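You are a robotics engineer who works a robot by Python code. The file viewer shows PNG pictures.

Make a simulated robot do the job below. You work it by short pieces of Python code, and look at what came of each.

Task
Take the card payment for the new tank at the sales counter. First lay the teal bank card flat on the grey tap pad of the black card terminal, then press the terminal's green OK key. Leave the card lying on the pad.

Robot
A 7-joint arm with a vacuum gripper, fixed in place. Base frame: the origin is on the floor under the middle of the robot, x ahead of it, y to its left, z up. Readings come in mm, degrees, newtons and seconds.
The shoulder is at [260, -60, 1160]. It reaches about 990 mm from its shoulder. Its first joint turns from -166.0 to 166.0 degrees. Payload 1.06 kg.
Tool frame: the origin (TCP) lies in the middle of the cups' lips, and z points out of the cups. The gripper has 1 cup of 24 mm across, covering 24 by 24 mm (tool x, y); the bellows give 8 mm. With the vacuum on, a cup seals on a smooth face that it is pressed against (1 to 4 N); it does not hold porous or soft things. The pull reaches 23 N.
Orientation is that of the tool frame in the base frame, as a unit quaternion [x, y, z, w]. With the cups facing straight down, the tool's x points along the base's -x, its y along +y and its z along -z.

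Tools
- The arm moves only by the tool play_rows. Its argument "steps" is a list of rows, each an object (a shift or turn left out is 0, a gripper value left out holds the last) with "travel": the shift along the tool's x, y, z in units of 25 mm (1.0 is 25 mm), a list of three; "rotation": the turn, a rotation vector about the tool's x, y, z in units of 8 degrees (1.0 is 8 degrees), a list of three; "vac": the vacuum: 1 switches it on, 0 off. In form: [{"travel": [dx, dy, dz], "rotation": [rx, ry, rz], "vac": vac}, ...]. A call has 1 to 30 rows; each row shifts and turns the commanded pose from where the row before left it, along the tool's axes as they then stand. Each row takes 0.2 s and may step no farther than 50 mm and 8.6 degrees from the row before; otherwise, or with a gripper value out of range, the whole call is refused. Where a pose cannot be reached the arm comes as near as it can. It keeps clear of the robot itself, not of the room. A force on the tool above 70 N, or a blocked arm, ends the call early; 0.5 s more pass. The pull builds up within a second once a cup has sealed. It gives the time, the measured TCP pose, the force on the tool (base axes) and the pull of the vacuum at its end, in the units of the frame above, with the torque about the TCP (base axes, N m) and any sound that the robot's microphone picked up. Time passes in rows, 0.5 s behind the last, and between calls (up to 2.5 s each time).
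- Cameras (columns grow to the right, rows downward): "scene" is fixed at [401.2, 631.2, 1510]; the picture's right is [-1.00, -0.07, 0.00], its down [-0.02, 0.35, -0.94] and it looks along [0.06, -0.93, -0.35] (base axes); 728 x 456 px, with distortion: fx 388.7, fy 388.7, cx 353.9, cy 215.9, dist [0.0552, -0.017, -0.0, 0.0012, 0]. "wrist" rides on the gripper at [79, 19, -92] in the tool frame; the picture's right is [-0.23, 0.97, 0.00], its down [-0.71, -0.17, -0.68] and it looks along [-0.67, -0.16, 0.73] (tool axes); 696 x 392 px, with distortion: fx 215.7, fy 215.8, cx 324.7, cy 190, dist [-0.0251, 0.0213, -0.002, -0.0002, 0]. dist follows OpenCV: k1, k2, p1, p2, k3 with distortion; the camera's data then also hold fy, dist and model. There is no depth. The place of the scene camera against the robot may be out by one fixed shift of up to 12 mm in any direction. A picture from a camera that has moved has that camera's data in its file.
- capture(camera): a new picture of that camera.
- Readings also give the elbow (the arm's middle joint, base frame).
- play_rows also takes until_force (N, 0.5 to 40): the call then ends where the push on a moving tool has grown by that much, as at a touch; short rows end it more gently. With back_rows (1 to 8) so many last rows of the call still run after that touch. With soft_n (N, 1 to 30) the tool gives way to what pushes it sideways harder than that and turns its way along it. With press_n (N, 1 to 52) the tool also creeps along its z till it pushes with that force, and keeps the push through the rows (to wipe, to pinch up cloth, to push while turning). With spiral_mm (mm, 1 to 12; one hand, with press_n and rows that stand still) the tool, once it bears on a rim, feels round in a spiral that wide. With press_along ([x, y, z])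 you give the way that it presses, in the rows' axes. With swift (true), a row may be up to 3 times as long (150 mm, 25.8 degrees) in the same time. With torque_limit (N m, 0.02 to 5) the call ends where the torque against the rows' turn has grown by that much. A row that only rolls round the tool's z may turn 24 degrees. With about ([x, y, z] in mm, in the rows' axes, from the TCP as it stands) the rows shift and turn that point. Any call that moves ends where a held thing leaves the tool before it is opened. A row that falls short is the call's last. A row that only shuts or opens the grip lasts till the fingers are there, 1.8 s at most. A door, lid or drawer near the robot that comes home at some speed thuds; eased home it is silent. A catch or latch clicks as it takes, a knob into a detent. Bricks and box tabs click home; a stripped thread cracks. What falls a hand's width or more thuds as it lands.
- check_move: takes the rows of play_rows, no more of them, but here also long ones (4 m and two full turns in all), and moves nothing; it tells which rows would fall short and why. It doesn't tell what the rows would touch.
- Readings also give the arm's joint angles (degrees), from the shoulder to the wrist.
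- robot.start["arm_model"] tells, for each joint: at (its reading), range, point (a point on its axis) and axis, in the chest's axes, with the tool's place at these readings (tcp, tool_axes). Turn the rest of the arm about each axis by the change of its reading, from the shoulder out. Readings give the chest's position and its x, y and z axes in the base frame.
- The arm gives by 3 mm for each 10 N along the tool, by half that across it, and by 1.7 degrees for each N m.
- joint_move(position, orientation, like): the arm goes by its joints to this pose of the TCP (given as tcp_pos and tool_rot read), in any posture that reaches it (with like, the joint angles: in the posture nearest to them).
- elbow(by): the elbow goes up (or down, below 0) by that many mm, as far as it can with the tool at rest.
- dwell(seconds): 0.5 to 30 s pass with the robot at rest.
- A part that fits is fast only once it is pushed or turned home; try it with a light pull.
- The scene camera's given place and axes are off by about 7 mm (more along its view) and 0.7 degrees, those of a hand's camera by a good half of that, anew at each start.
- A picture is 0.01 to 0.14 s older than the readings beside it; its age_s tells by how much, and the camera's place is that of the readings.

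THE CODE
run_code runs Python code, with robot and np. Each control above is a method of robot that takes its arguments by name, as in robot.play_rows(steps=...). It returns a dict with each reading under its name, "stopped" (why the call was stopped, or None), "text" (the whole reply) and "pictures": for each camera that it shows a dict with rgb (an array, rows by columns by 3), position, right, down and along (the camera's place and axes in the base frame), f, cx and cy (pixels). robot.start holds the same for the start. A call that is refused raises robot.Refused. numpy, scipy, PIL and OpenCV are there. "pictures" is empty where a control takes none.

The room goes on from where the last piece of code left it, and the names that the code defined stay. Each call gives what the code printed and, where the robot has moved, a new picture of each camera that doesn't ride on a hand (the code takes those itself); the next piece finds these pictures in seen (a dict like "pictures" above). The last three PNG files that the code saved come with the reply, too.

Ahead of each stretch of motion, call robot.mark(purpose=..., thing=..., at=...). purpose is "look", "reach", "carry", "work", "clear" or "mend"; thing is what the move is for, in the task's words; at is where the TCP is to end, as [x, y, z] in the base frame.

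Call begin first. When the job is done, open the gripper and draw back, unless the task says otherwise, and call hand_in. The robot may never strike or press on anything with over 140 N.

Request:
begin()

```text
The code runs in /workdir/runs/start0.
time: 0.0
tcp_pos: [99.7, -461.0, 1195.4]
tool_rot: [0.0, 1.0, 0.001, 0.0]
contact_force: [0.3, -0.5, 0.4]
moment: [-0.02, 0.0, 0.0]
pull: 0.1
joint angles: [102.6, 8.2, -0.2, 115.3, 0.0, 56.5, -102.8]
elbow: [238.7, -154.4, 1561.6]
chest position: [260.4, -1.2, 1159.5]
chest axes: [[1.0, 0.0002, -0.0006], [-0.0002, 1.0, 0.0008], [0.0006, -0.0008, 1.0]]
at 0 s; pictures: scene
```

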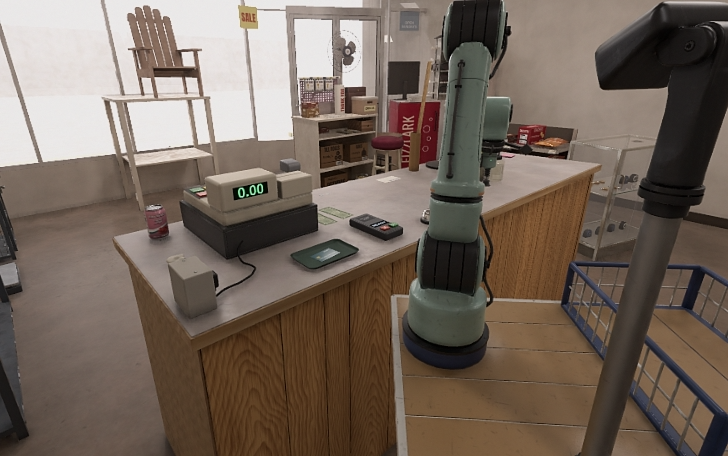

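```python
from PIL import Image
import cv2
print({k:v for k,v in robot.start.items() if k not in('pictures',)})
s=robot.capture(camera='scene'); w=robot.capture(camera='wrist')
S=s['pictures']['scene']; W=w['pictures']['wrist']
for P in (S,W): print({k:v for k,v in P.items() if k!='rgb'})
im=Image.fromarray(S['rgb'])
im.crop((270,170,450,290)).resize((1440,960),Image.BICUBIC).save('s_crop.png')
im.resize((1456,912),Image.BICUBIC).save('s_full.png')
Image.fromarray(W['rgb']).resize((1392,784),Image.BICUBIC).save('w.png')
```

```text
{'stopped': None, 'text': 'time: 0.0\ntcp_pos: [99.7, -461.0, 1195.4]\ntool_rot: [0.0, 1.0, 0.001, 0.0]\ncontact_force: [0.3, -0.5, 0.4]\nmoment: [-0.02, 0.0, 0.0]\npull: 0.1\njoint angles: [102.6, 8.2, -0.2, 115.3, 0.0, 56.5, -102.8]\nelbow: [238.7, -154.4, 1561.6]\nchest position: [260.4, -1.2, 1159.5]\nchest axes: [[1.0, 0.0002, -0.0006], [-0.0002, 1.0, 0.0008], [0.0006, -0.0008, 1.0]]', 'time': 0.0, 'tcp_pos': [99.7, -461.0, 1195.4], 'tool_rot': [0.0, 1.0, 0.001, 0.0], 'contact_force': [0.3, -0.5, 0.4], 'moment': [-0.02, 0.0, 0.0], 'pull': 0.1, 'joint angles': [102.6, 8.2, -0.2, 115.3, 0.0, 56.5, -102.8], 'elbow': [238.7, -154.4, 1561.6], 'chest position': [260.4, -1.2, 1159.5], 'chest axes': [[1.0, 0.0002, -0.0006], [-0.0002, 1.0, 0.0008], [0.0006, -0.0008, 1.0]], 'arm_model': {'at': [102.62, 8.19, -0.19, 115.32, 0.03, 56.48, -102.84], 'range': [[-164.0, 164.0], [-84.0, 118.0], [-147.0, 147.0], [2.0, 147.0], [-164.0, 164.0], [-115.0, 115.0], [-172.0, 172.0]], 'point': [[-0.6, -59.1, -149.5], [-0.7, -59.0, 0.5], [-4.7, -76.2, 123.3], [-22.6, -154.3, 404.2], [-49.1, -271.0, 372.4], [-161.6, -458.7, 234.9], [-161.5, -458.7, 164.9]], 'axis': [[0.0006, -0.0008, -1.0], [0.9758, -0.2186, 0.0008], [-0.0318, -0.1382, 0.9899], [0.9751, -0.2218, 0.0003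], [-0.1848, -0.8134, -0.5515], [0.975, -0.2221, 0.0008], [0.0006, -0.0009, -1.0]], 'slides': [False, False, False, False, False, False, False], 'tcp': [-161.4, -458.8, 36.9], 'tool_axes': [[-1.0, -0.0002, -0.0006], [-0.0002, 1.0, -0.0009], [0.0006, -0.0009, -1.0]]}}
{'position': array([ 401.2,  631.2, 1510. ]), 'right': array([-0.9979, -0.0655,  0.    ]), 'down': array([-0.0229,  0.3489, -0.9369]), 'along': array([ 0.0613, -0.9349, -0.3496]), 'f': 388.7, 'cx': 353.9, 'cy': 215.9, 'fy': 388.7, 'dist': array([ 0.0552, -0.017 , -0.    ,  0.0012,  0.    ]), 'model': 'radial', 'age_s': 0.087}
{'position': array([  20.5, -441.7, 1288.6]), 'right': array([0.2362, 0.9717, 0.0014]), 'down': array([ 0.7085, -0.1732,  0.6841]), 'along': array([ 0.665 , -0.1606, -0.7294]), 'f': 215.7, 'cx': 324.7, 'cy': 190.0, 'fy': 215.8, 'dist': array([-0.0251,  0.0213, -0.002 , -0.0002,  0.    ]), 'model': 'radial', 'age_s': 0.031}
at 0 s; pictures: s_crop.png, s_full.png, w.png
```

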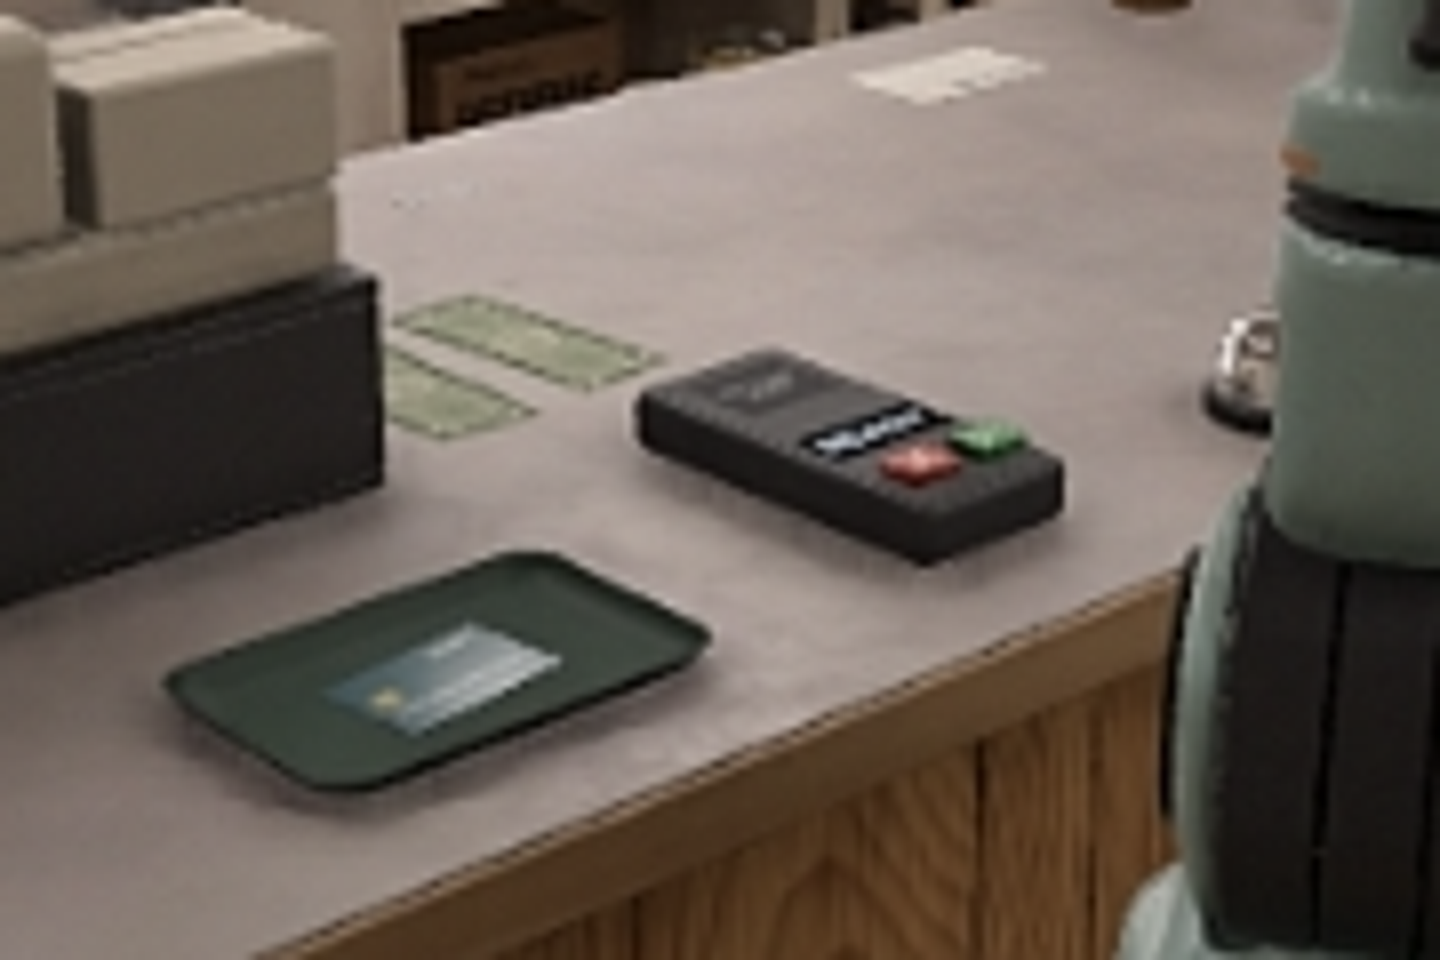

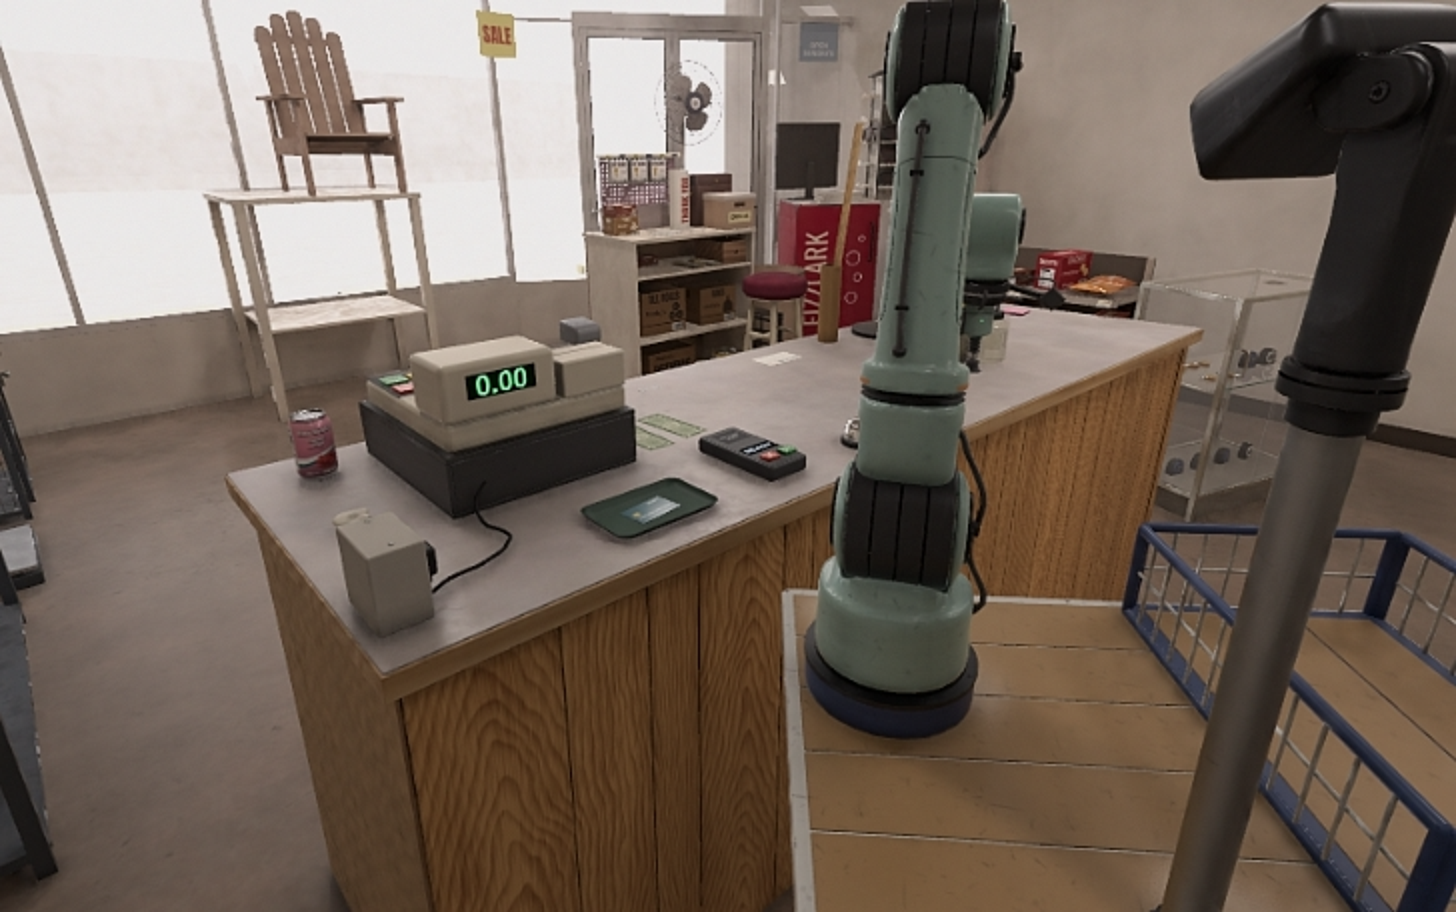

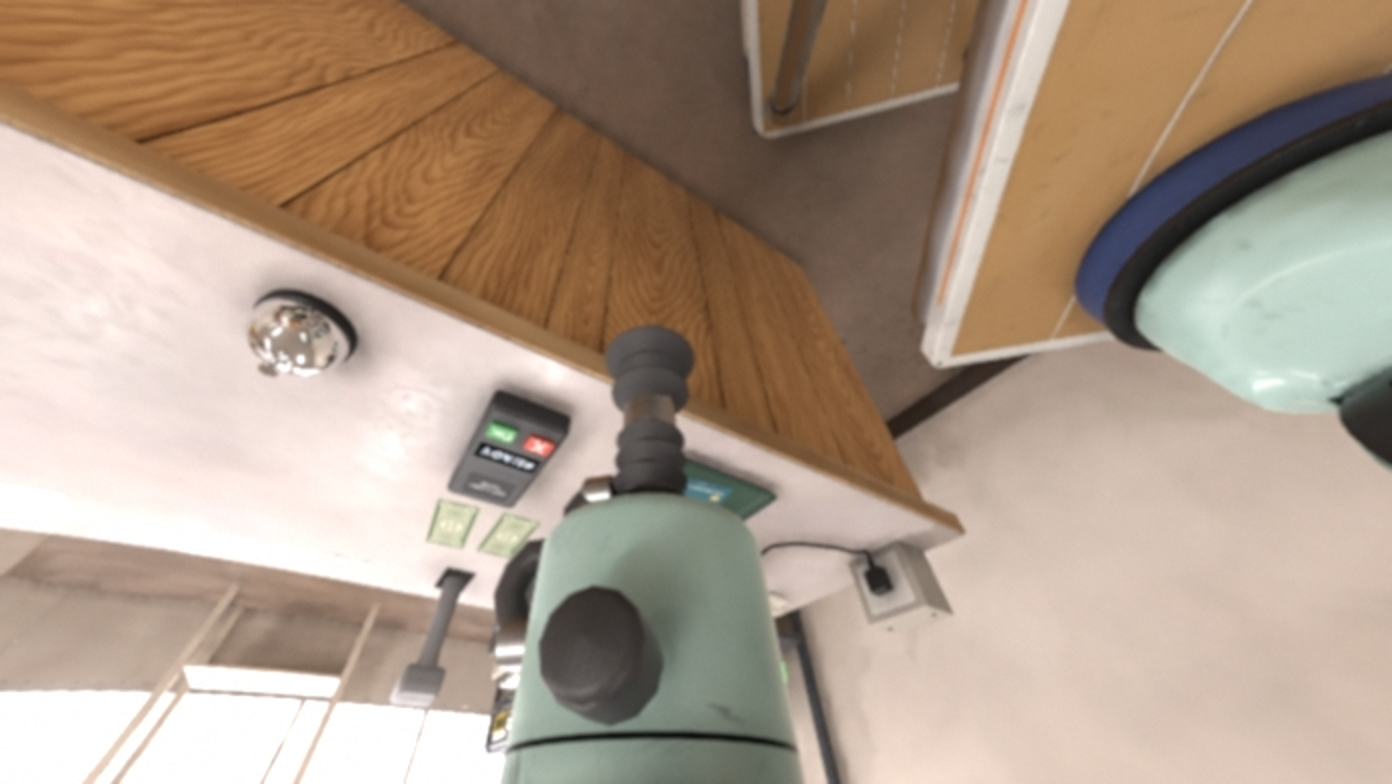

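```python
from scipy.spatial.transform import Rotation as R
def K(P): return np.array([[P['f'],0,P['cx']],[0,P.get('fy',P['f']),P['cy']],[0,0,1.]])
def M(P): return np.array([P['right'],P['down'],P['along']],float).T
def ray(P,uv):
    n=cv2.undistortPoints(np.array([[uv]],float),K(P),np.array(P['dist'],float))[0,0]
    d=M(P)@np.array([n[0],n[1],1]); return np.array(P['position'],float),d/np.linalg.norm(d)
def onz(P,uv,z):
    o,d=ray(P,uv); return o+d*(z-o[2])/d[2]
def proj(P,X):
    X=np.atleast_2d(np.array(X,float)); c=(X-P['position'])@np.linalg.inv(M(P)).T
    return cv2.projectPoints(c,np.zeros(3),np.zeros(3),K(P),np.array(P['dist'],float))[0][:,0]
def tri(*a):
    A=np.zeros((3,3));b=np.zeros(3);rs=[ray(P,uv) for P,uv in a]
    for o,d in rs:
        m=np.eye(3)-np.outer(d,d);A+=m;b+=m@o
    X=np.linalg.solve(A,b)
    return X.round(1),[round(float(np.linalg.norm(np.cross(X-o,d))),1) for o,d in rs]
def crop(P,box,sc,name):
    Image.fromarray(P['rgb']).crop(box).resize(((box[2]-box[0])*sc,(box[3]-box[1])*sc),Image.BICUBIC).save(name)
def px(box,sc,u,v): return (box[0]+u/sc-.5,box[1]+v/sc-.5)
sb=(270,170,450,290); 
sp=lambda u,v:px(sb,8,u,v)
wp=lambda u,v:px((0,0),2,u,v)
print('green',tri((S,sp(987,433)),(W,wp(501,433))))
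print('red',tri((S,sp(920,460)),(W,wp(539,446))))
print('chip',tri((S,sp(385,697)),(W,wp(715,497))))
crop(W,(200,180,400,300),7,'w_crop.png')
```

```text
green (array([ 343. , -691.7,  983.7]), [5.5, 5.5])
red (array([ 374. , -659.8,  983.2]), [4.8, 4.8])
chip (array([ 588.8, -482.2,  946.7]), [4.7, 4.7])
at 0 s; pictures: w_crop.png
```

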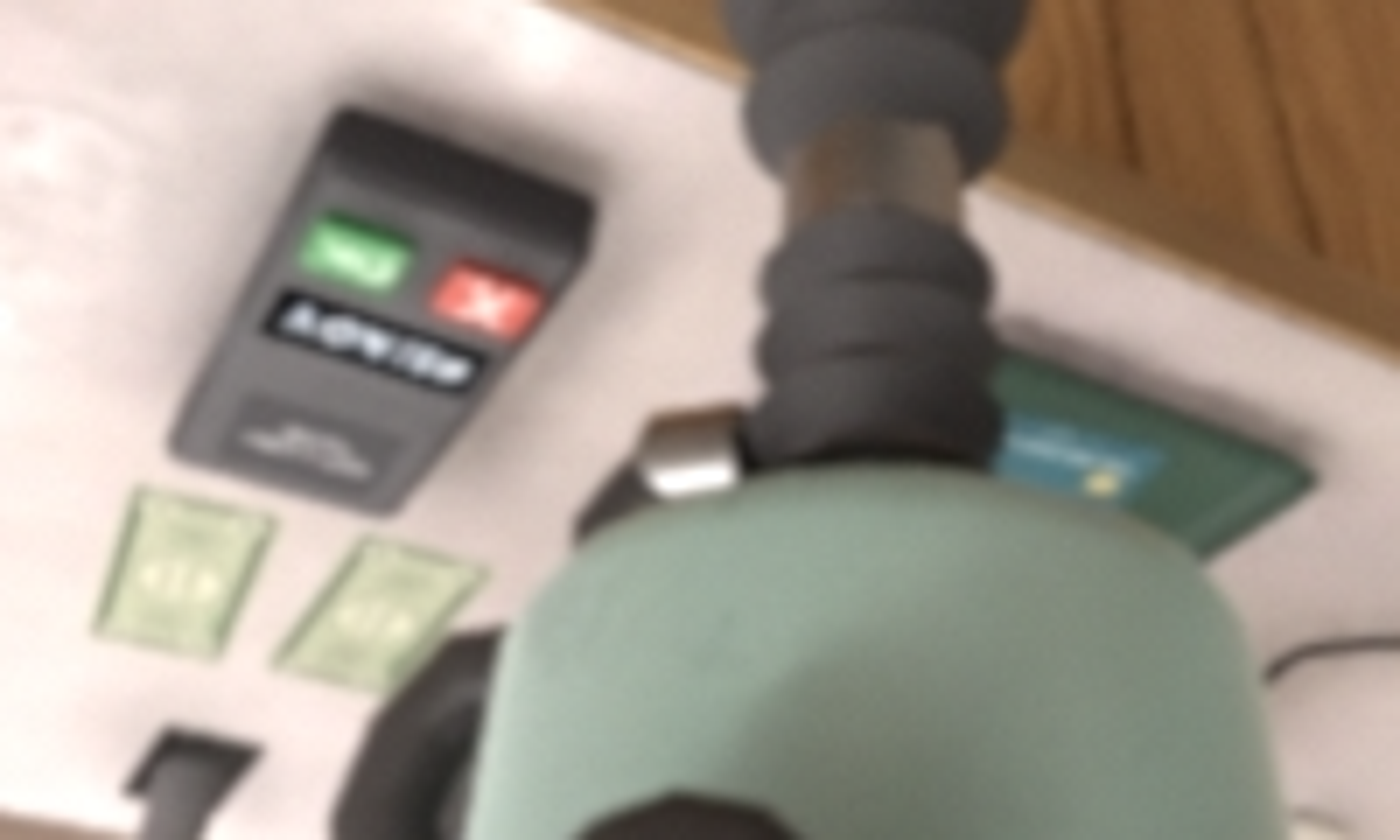

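```python
wb=(200,180,400,300); wq=lambda u,v:px(wb,7,u,v)
cc=[sp(322,693),sp(470,624),sp(562,660),sp(415,736)]
C=np.array([onz(S,c,950) for c in cc]);print(C.round(1),C.mean(0)); print(np.linalg.norm(C-np.roll(C,1,0),axis=1))
for a,b in((0,1),(3,2),(1,2),(0,3)): d=C[b]-C[a];print(np.degrees(np.arctan2(d[1],d[0])))
# terminal top corners
T=[(sp(636,398),wq(392,516)),(sp(768,346),wq(168,455)),(sp(1064,460),wq(318,152)),(sp(925,520),wq(586,258))]
TT=[]
for a,b in T:
    r=tri((S,a),(W,b));print(r);TT.append(r[0])
TT=np.array(TT)
for a,b in((0,1),(3,2),(1,2),(0,3)): d=TT[b]-TT[a];print(np.degrees(np.arctan2(d[1],d[0])),np.linalg.norm(d))
print('pad',tri((S,sp(765,388)),(W,wq(310,448))))
print('bill',tri((S,sp(668,358)),(W,wq(138,485))),tri((S,sp(472,294)),(W,wq(94,636))))
fp=lambda u,v:px((0,0),2,u,v)
for n,p in dict(reg1=(455,518),reg2=(635,461),reg3=(367,450),cnt1=(385,675),cnt2=(1203,329),cnt3=(228,474),box=(433,615)).items(): print(n,onz(S,fp(*p),948).round())
```

```text
[[ 617.2 -486.9  950. ]
 [ 566.  -555.6  950. ]
 [ 523.7 -523.4  950. ]
 [ 574.4 -451.9  950. ]] [ 570.3070477  -504.43870466  950.        ]
[55.30804381 85.6595126  53.12819174 87.6588839 ]
-126.70624423718199
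-125.3161417952834
142.74523959868358
140.721500469215
(array([ 510. , -764.1,  969.5]), [4.5, 4.5])
(array([ 448. , -827.8,  972.5]), [6.6, 6.6])
(array([ 307.4, -688.4,  972.6]), [5.8, 5.8])
(array([ 372.5, -625.8,  970.4]), [3.0, 3.0])
-134.22516398319354 88.94205979175428
-136.12154387997995 90.3416293853504
135.24555183739912 197.99174225204445
134.8338053116101 195.0229473677393
pad (array([ 447.9, -765.4,  976. ]), [4.2, 4.2])
bill (array([ 502.5, -886.6,  943.9]), [5.8, 5.8]) (array([ 618.6, -984.5,  943.8]), [4.7, 4.7])
reg1 [ 878. -458.  948.]
reg2 [ 629. -711.  948.]
reg3 [1154. -733.  948.]
cnt1 [811. -74. 948.]
cnt2 [ -976. -1896.   948.]
cnt3 [1343. -606.  948.]
box [ 805. -192.  948.]
at 0 s; pictures: none, as the robot has not moved
```

```python
def rect(P,c,z,ang,half=(120,120),sc=4):
    a=np.radians(ang); ex=np.array([np.cos(a),np.sin(a),0]); ey=np.array([np.sin(a),-np.cos(a),0])
    us=(np.arange(2*half[0]*sc)+.5)/sc-half[0]; vs=(np.arange(2*half[1]*sc)+.5)/sc-half[1]
    U,V=np.meshgrid(us,vs)
    X=np.array([c[0],c[1],z])+U.reshape(-1,1)*ex+V.reshape(-1,1)*ey
    p=proj(P,X).reshape(U.shape+(2,)).astype(np.float32)
    return cv2.remap(P['rgb'],p[...,0],p[...,1],cv2.INTER_CUBIC)
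def avg(cam,n=6):
    ps=[robot.capture(camera=cam)['pictures'][cam] for _ in range(n)]
    P=dict(ps[-1]);P['rgb']=np.mean([p['rgb'] for p in ps],0).round().astype(np.uint8);return P
def gam(a,g=.6): return (255*(a/255.)**g).astype(np.uint8)
a=rect(S,(410,-727),975,-135,(80,130));b=rect(W,(410,-727),972,-135,(80,130))
Image.fromarray(np.hstack([gam(a),gam(b,.8)])).save('r.png')
```

```text
at 0 s; pictures: r.png
```

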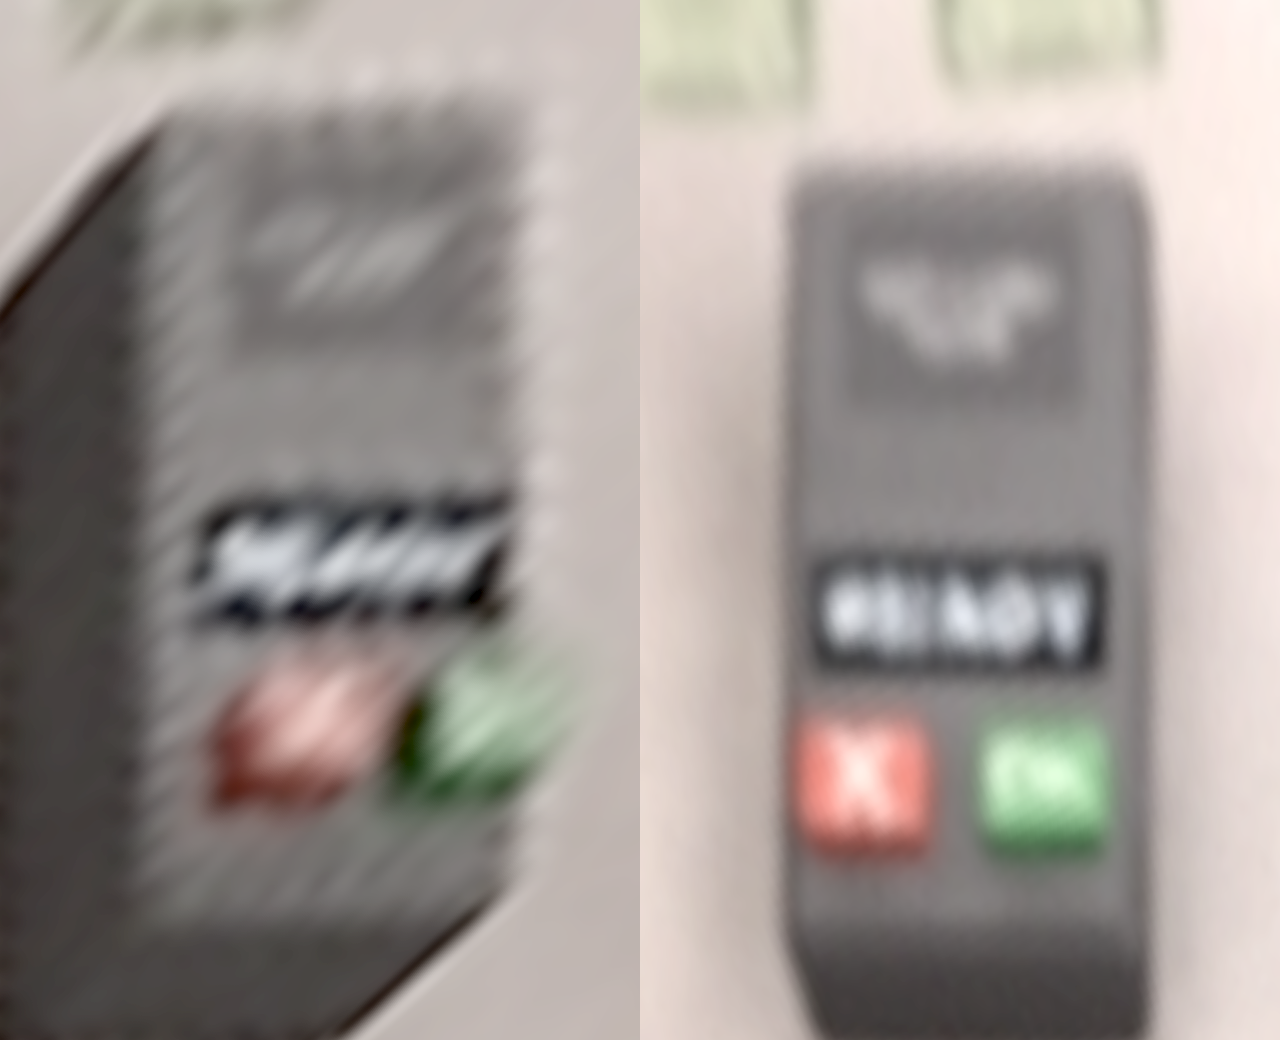

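```python
R0=R.from_quat([0,1,0,0])
def Ryaw(y): return R.from_euler('z',y,degrees=True)*R0
state=dict(robot.start)
def show(r):
    global state; state=r
    print({k:r.get(k) for k in('stopped','time','tcp_pos','tool_rot','contact_force','moment','pull','joint angles')})
    for l in r['text'].split('\n'):
        if l.split(':')[0] not in('time','tcp_pos','tool_rot','contact_force','moment','pull','joint angles','elbow','chest position','chest axes'): print('  >',l)
def rows_from(poses,vac=None):
    rows=[]
    for (p0,r0),(p1,r1) in zip(poses[:-1],poses[1:]):
        row={'travel':(r0.inv().apply(p1-p0)/25).tolist(),'rotation':(np.degrees((r0.inv()*r1).as_rotvec())/8).tolist()}
        if vac is not None: row['vac']=vac
        rows.append(row)
    return rows
def path(ctrl,r1,n,vac=None,rs=(0,1)):
    "Bezier from the present pose through control points, eased"
    p0=np.array(state['tcp_pos'],float); r0=R.from_quat(state['tool_rot'])
    P=np.array([p0]+[np.array(c,float) for c in ctrl])
    def bz(t):
        Q=P.copy()
        while len(Q)>1: Q=Q[:-1]*(1-t)+Q[1:]*t
        return Q[0]
    D=np.array([bz(t) for t in np.linspace(0,1,400)]); L=np.r_[0,np.cumsum(np.linalg.norm(np.diff(D,axis=0),axis=1))]
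    t=np.linspace(0,1,n+1); s=(1-np.cos(np.pi*t))/2
    rv=(r0.inv()*r1).as_rotvec()
    poses=[(np.array([np.interp(si*L[-1],L,D[:,k]) for k in range(3)]), r0*R.from_rotvec(rv*np.clip((si-rs[0])/(rs[1]-rs[0]),0,1))) for si in s]
    return rows_from(poses,vac)
rows=path([(480,-496,1150),(568,-503,1025)],Ryaw(-22),18,vac=0)
print(max(np.linalg.norm(r['travel'])*25 for r in rows))
ck=robot.check_move(steps=rows);print(ck['text'])
```

```text
44.423039574673794
every row is in reach
at 0 s; pictures: scene
```

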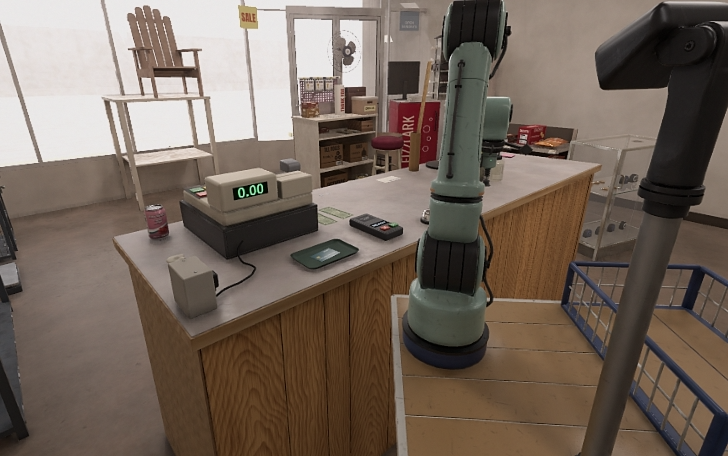

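```python
S0=avg('scene');W0=avg('wrist')
robot.mark(purpose='reach',thing='teal bank card',at=[570,-504,950])
r=robot.play_rows(steps=rows);show(r)
W1=avg('wrist');S1=avg('scene')
print({k:v for k,v in W1.items() if k!='rgb'})
crop(W1,(0,0,696,392),2,'w.png');crop(S1,sb,8,'s.png')
Image.fromarray(rect(W1,(570,-504),950,-126,(100,80),6)).save('r.png')
```

```text
{'stopped': None, 'time': 4.5, 'tcp_pos': [567.4, -504.2, 1026.7], 'tool_rot': [0.188, 0.982, 0.0, 0.0], 'contact_force': [0.8, 0.0, 0.2], 'moment': [0.0, 0.0, 0.01], 'pull': 0.0, 'joint angles': [56.5, 33.8, 11.0, 107.3, -9.7, 39.7, -18.1]}
  > joints allow a turn about the tool's z of: [240.0, -200.0]
{'position': array([ 501. , -456.6, 1118.3]), 'right': array([ 0.5769,  0.8168, -0.0021]), 'down': array([ 0.5959, -0.4191,  0.6851]), 'along': array([ 0.5587, -0.3965, -0.7285]), 'f': 215.7, 'cx': 324.7, 'cy': 190.0, 'fy': 215.8, 'dist': array([-0.0251,  0.0213, -0.002 , -0.0002,  0.    ]), 'model': 'radial', 'age_s': 0.03}
at 5 s; pictures: scene, w.png, s.png, r.png
```

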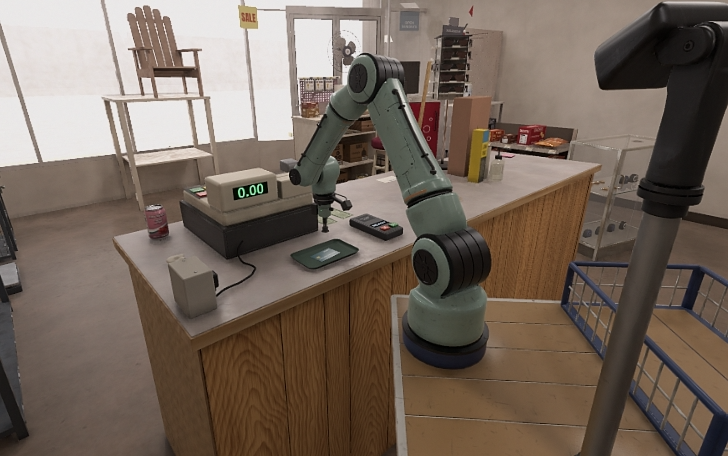

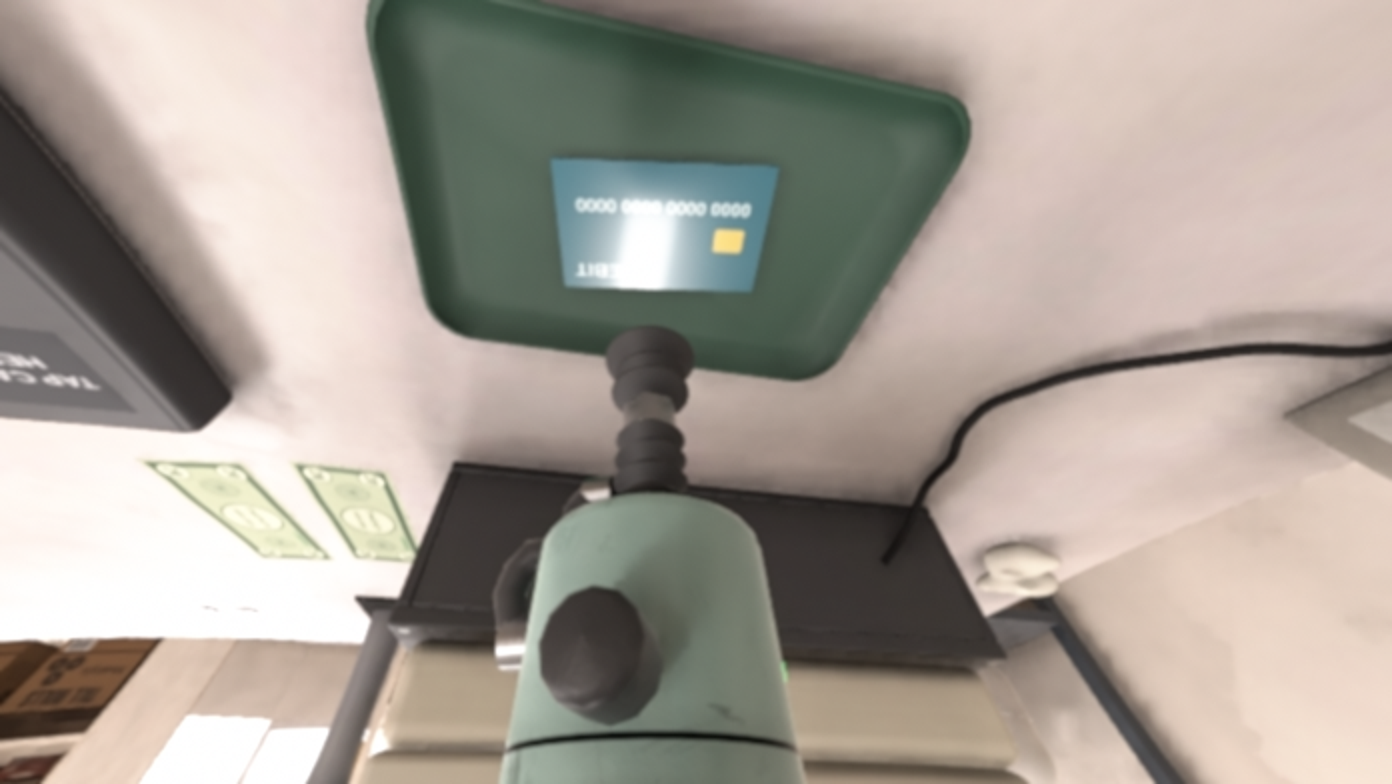

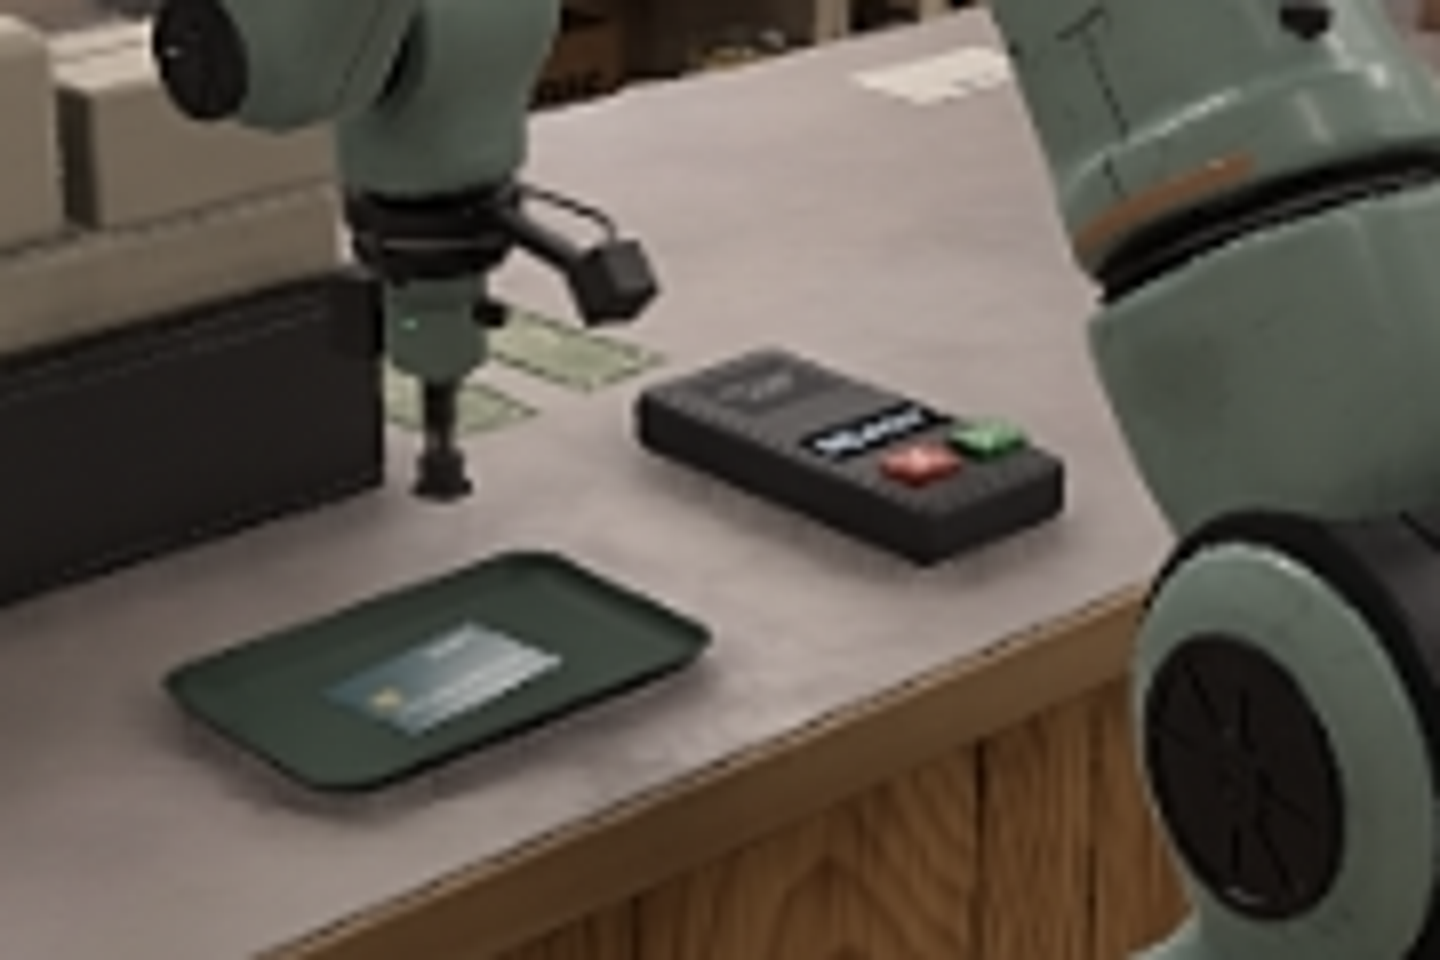

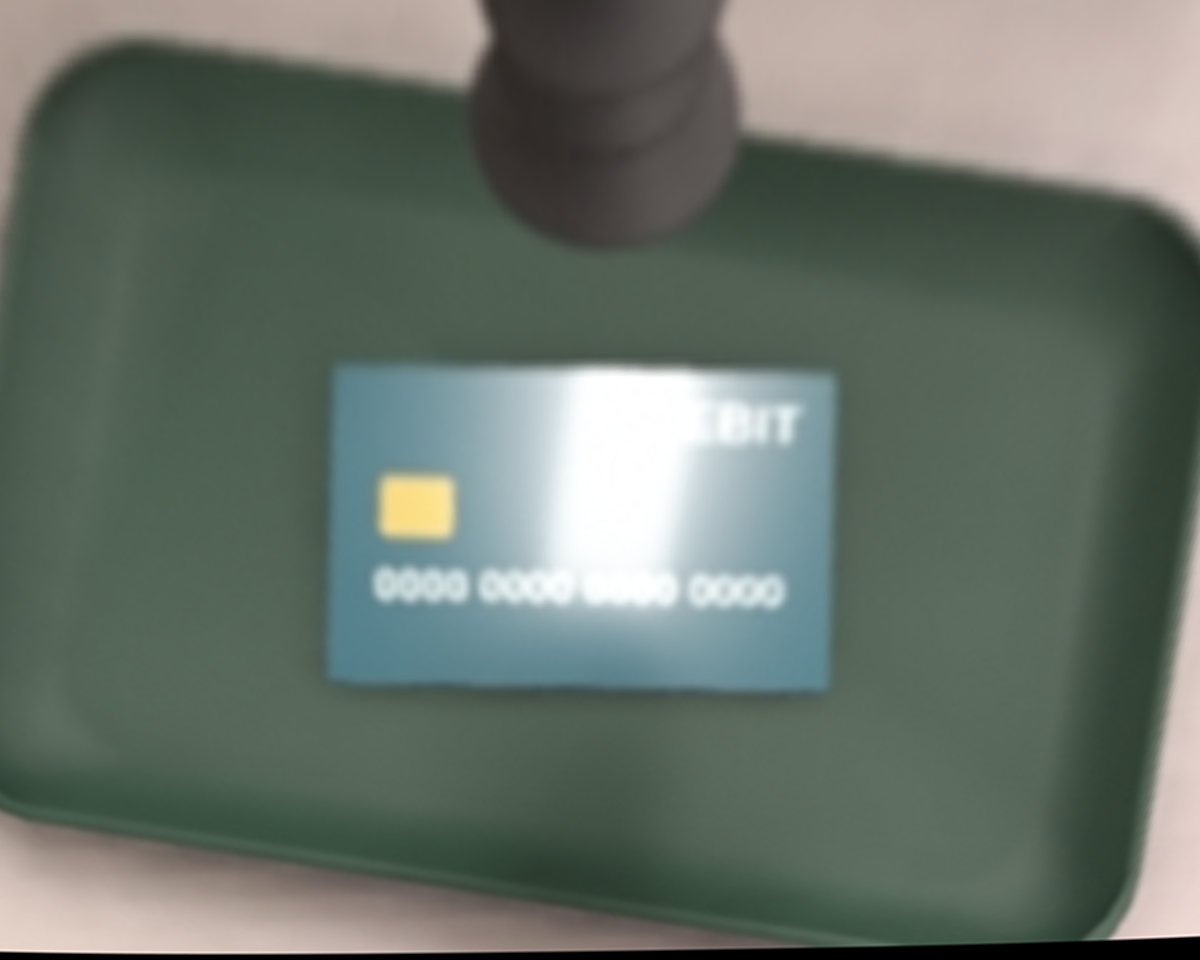

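```python
cw=[wp(551,158),wp(779.5,167),wp(752,292),wp(566,287)]
for z in (950,947,945,943):
    C=np.array([onz(W1,c,z) for c in cw]);print(z,C.mean(0).round(1),np.linalg.norm(C-np.roll(C,1,0),axis=1).round(1))
for a,b in((0,1),(3,2),(1,2),(0,3)): d=C[b]-C[a];print(np.degrees(np.arctan2(d[1],d[0])))
print('chip',tri((W1,wp(728.5,241)),(W0,wq(1103,483))),tri((W1,wp(728.5,241)),(S,sp(385,697))))
tcp=np.array(state['tcp_pos'])
print(proj(S1,tcp),sp(443,492))
b=(290,150,360,215);sc=12
im=np.array(Image.fromarray(gam(W1['rgb'])).crop(b).resize((70*sc,65*sc),Image.BICUBIC))
th=np.linspace(0,2*np.pi,40)
for p in proj(W1,tcp+12*np.c_[np.cos(th),np.sin(th),0*th]): cv2.circle(im,(int((p[0]+.5-b[0])*sc),int((p[1]+.5-b[1])*sc)),3,(255,0,0),-1)
Image.fromarray(im).save('cup.png')
a=rect(W0,(410,-727),972,-135,(80,130));b2=rect(W1,(410,-727),972,-135,(80,130))
Image.fromarray(np.hstack([gam(a,.8),gam(b2,.8)])).save('r.png')
```

```text
950 [ 565.5 -496.6  950. ] [53.2 83.3 52.6 83.2]
947 [ 566.6 -497.3  947. ] [54.1 84.8 53.6 84.7]
945 [ 567.4 -497.8  945. ] [54.8 85.7 54.2 85.7]
943 [ 568.1 -498.3  943. ] [55.4 86.7 54.8 86.7]
52.72932274503546
53.090713374059135
-37.05470535057954
-36.99226603296906
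chip (array([ 587.2, -478.9,  944. ]), [1.7, 1.7]) (array([ 586.8, -476.6,  952.5]), [3.5, 3.5])
[[325.21226476 232.48308487]] (324.875, 231.0)
at 5 s; pictures: cup.png, r.png
```

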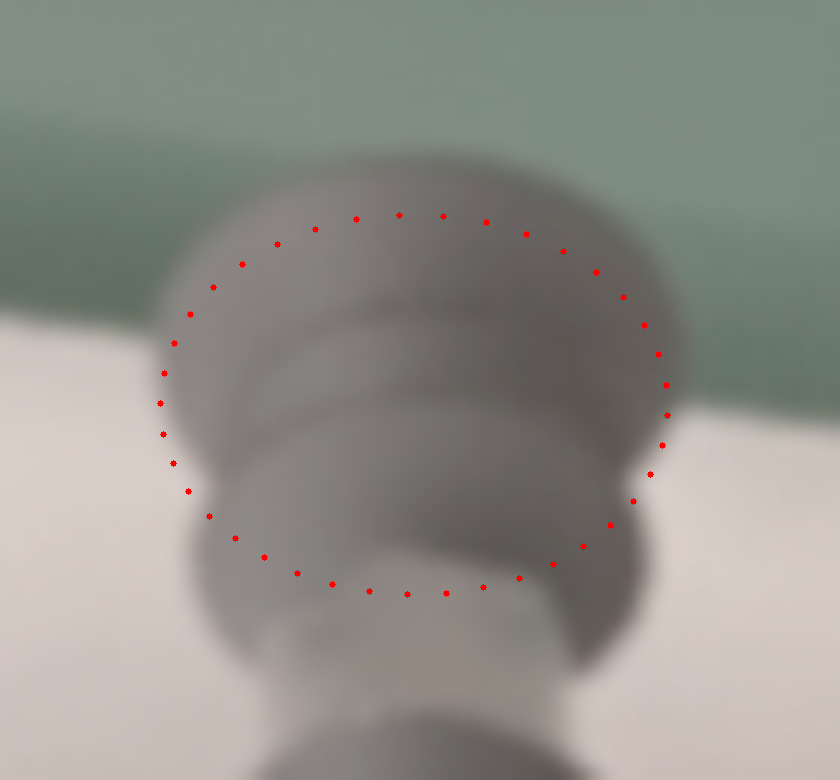

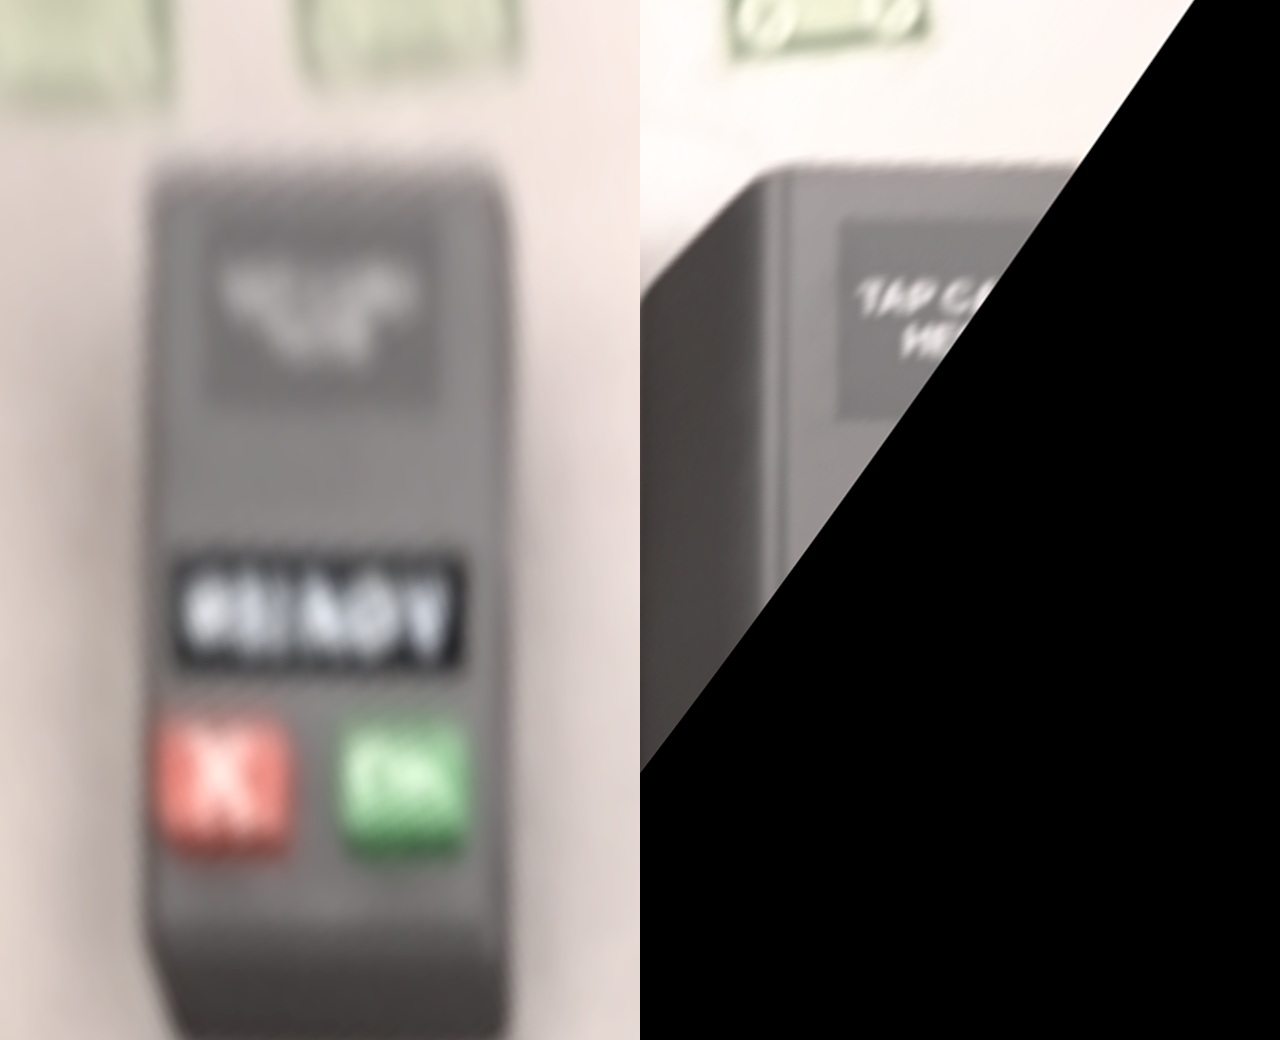

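```python
from scipy.optimize import least_squares
from scipy.ndimage import map_coordinates
def cup_edge(P):
    g=P['rgb'].astype(float);pts=[]
    for a in np.radians(np.arange(165,376,7)):
        t=np.arange(10,28,.1);c=np.array([324.7,179.]);d=np.array([np.cos(a),np.sin(a)])
        pr=np.array([map_coordinates(g[...,k],[c[1]+t*d[1],c[0]+t*d[0]],order=3) for k in range(3)])
        gr=np.linalg.norm(np.gradient(pr,axis=1),axis=0)
        e=1/np.hypot(d[0]/22,d[1]/16.5); gr[np.abs(t-e)>2.5]=0
        pts.append(c+t[gr.argmax()]*d)
    return np.array(pts)
for P,st in((W0,robot.start),(W1,state)):
    pts=cup_edge(P);tcp=np.array(st['tcp_pos'])
    def res(d):
        Q=dict(P);Q['position']=P['position']+M(P)@d
        return np.r_[[np.linalg.norm(onz(Q,p,tcp[2])-tcp)-12 for p in pts],d*0.03]
    o=least_squares(res,np.zeros(3),loss='soft_l1',f_scale=.2,diff_step=None,x_scale=1.0,jac='3-point');print(o.x.round(2),(M(P)@o.x).round(2),np.std(o.fun).round(2))
```

```text
[-0.    0.93  7.35] [ 5.55 -1.35 -4.73] 0.16
[-0.29  2.07  5.33] [ 4.04 -3.22 -2.46] 0.17
at 5 s; pictures: none, as the robot has not moved
```

```python
DC=np.array([-.2,1.8,3.7])
def fix(P):
    Q=dict(P);Q['position']=P['position']+M(P)@DC;return Q
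def descend(xy,zs,r1,zmerge):
    p0=np.array(state['tcp_pos'],float); r0=R.from_quat(state['tool_rot']); rv=(r0.inv()*r1).as_rotvec()
    poses=[(p0,r0)]
    for z in zs:
        s=np.clip((p0[2]-z)/(p0[2]-zmerge),0,1); s=1-(1-s)**2
        poses.append((np.r_[p0[:2]+(np.array(xy)-p0[:2])*s,z],r0*R.from_rotvec(rv*s)))
    return rows_from(poses)
zs=list(np.linspace(1026.7,957,15)[1:])+[953,950,947.5]+list(np.arange(945.5,932,-1.7))
rows=descend((570.3,-500.1),zs,Ryaw(-22),965)
for row,z in zip(rows,zs): row['vac']=1 if z<955 else 0
print(len(rows))
robot.mark(purpose='reach',thing='teal bank card',at=[570.3,-500.1,943])
r=robot.play_rows(steps=rows,until_force=3);show(r)
W2=avg('wrist',3);crop(W2,(0,0,696,392),2,'w.png')
```

```text
25
{'stopped': "stopped in row 20: the force on the tool changed by as much as was asked; the commanded pose now lies on the row's line, as far along as the tool got", 'time': 9.1, 'tcp_pos': [569.7, -498.8, 944.0], 'tool_rot': [0.192, 0.981, 0.0, -0.001], 'contact_force': [-0.3, 0.0, 1.5], 'moment': [0.01, -0.03, 0.0], 'pull': 14.6, 'joint angles': [53.8, 42.0, 8.2, 108.7, -11.1, 30.2, -15.9]}
  > joints allow a turn about the tool's z of: [240.0, -200.0]
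  > stopped in row 20: the force on the tool changed by as much as was asked; the commanded pose now lies on the row's line, as far along as the tool got
at 9 s; pictures: scene, w.png
```

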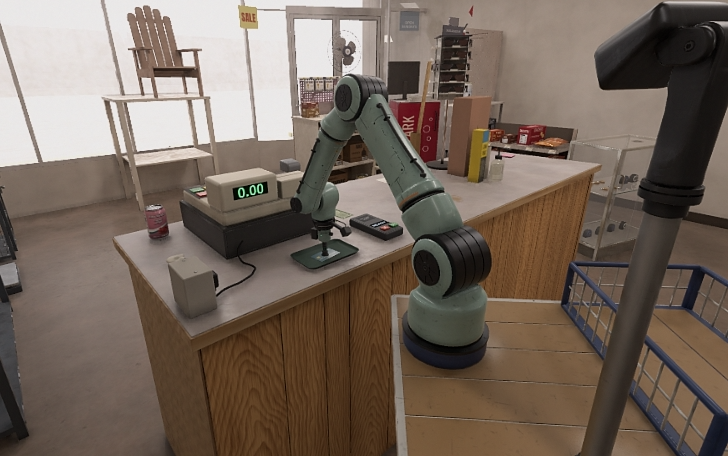

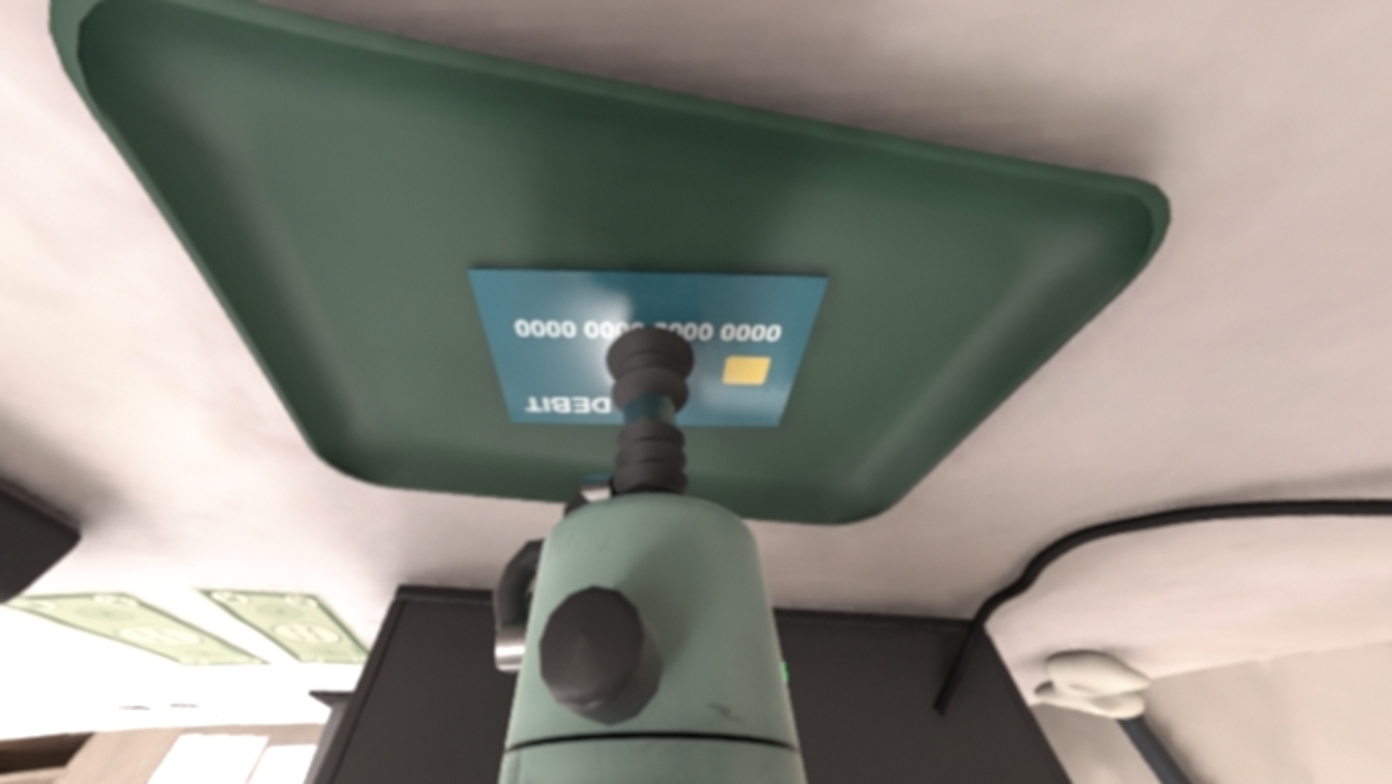

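```python
cw2=[wp(469,268),wp(828,277.5),wp(779,425.5),wp(512,422)]
tcp=np.array(state['tcp_pos'])
for z in (946,944,942):
    C=np.array([onz(fix(W2),c,z) for c in cw2]);print(z,(C.mean(0)-tcp).round(1),np.linalg.norm(C-np.roll(C,1,0),axis=1).round(1))
for a,b in((0,1),(3,2),(1,2),(0,3)): d=C[b]-C[a];print(np.degrees(np.arctan2(d[1],d[0])))
rows=path([(569.7,-498.8,1040),(560,-520,1060),(470,-718,1060),(448.5,-764.5,1030)],Ryaw(-30),14,vac=1,rs=(.15,1))
print([round(np.linalg.norm(x['travel'])*25) for x in rows])
ck=robot.check_move(steps=rows);print(ck['text'])
assert 'every row' in ck['text']
robot.mark(purpose='carry',thing='teal bank card to the grey tap pad',at=[448.5,-764.5,973])
r=robot.play_rows(steps=rows);show(r)
W3=avg('wrist');S3=avg('scene',3)
crop(W3,(0,0,696,392),2,'w.png');crop(S3,sb,8,'s.png')
Image.fromarray(np.hstack([gam(rect(fix(P),(448.5,-764.5),972,-135,(60,100)),.8) for P in (W0,W1,W3)])).save('r.png')
```

```text
946 [-0.7  0.   2. ] [54.1 84.6 53.3 85.7]
944 [ 0.6 -1.   0. ] [55.3 86.5 54.5 87.5]
942 [ 2. -2. -2.] [56.5 88.4 55.6 89.4]
52.465497216480394
53.015892625415326
-36.71597390453835
-37.79305168744647
[5, 13, 21, 28, 34, 38, 40, 40, 38, 34, 29, 21, 13, 5]
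every row is in reach
{'stopped': None, 'time': 12.1, 'tcp_pos': [449.8, -762.2, 1029.9], 'tool_rot': [0.259, 0.966, 0.0, 0.003], 'contact_force': [0.0, -0.5, 0.3], 'moment': [0.0, 0.0, 0.01], 'pull': 15.2, 'joint angles': [75.1, 57.4, 11.7, 58.8, -10.7, 64.5, -34.1]}
  > joints allow a turn about the tool's z of: [230.0, -160.0]
at 12 s; pictures: scene, w.png, s.png, r.png
```

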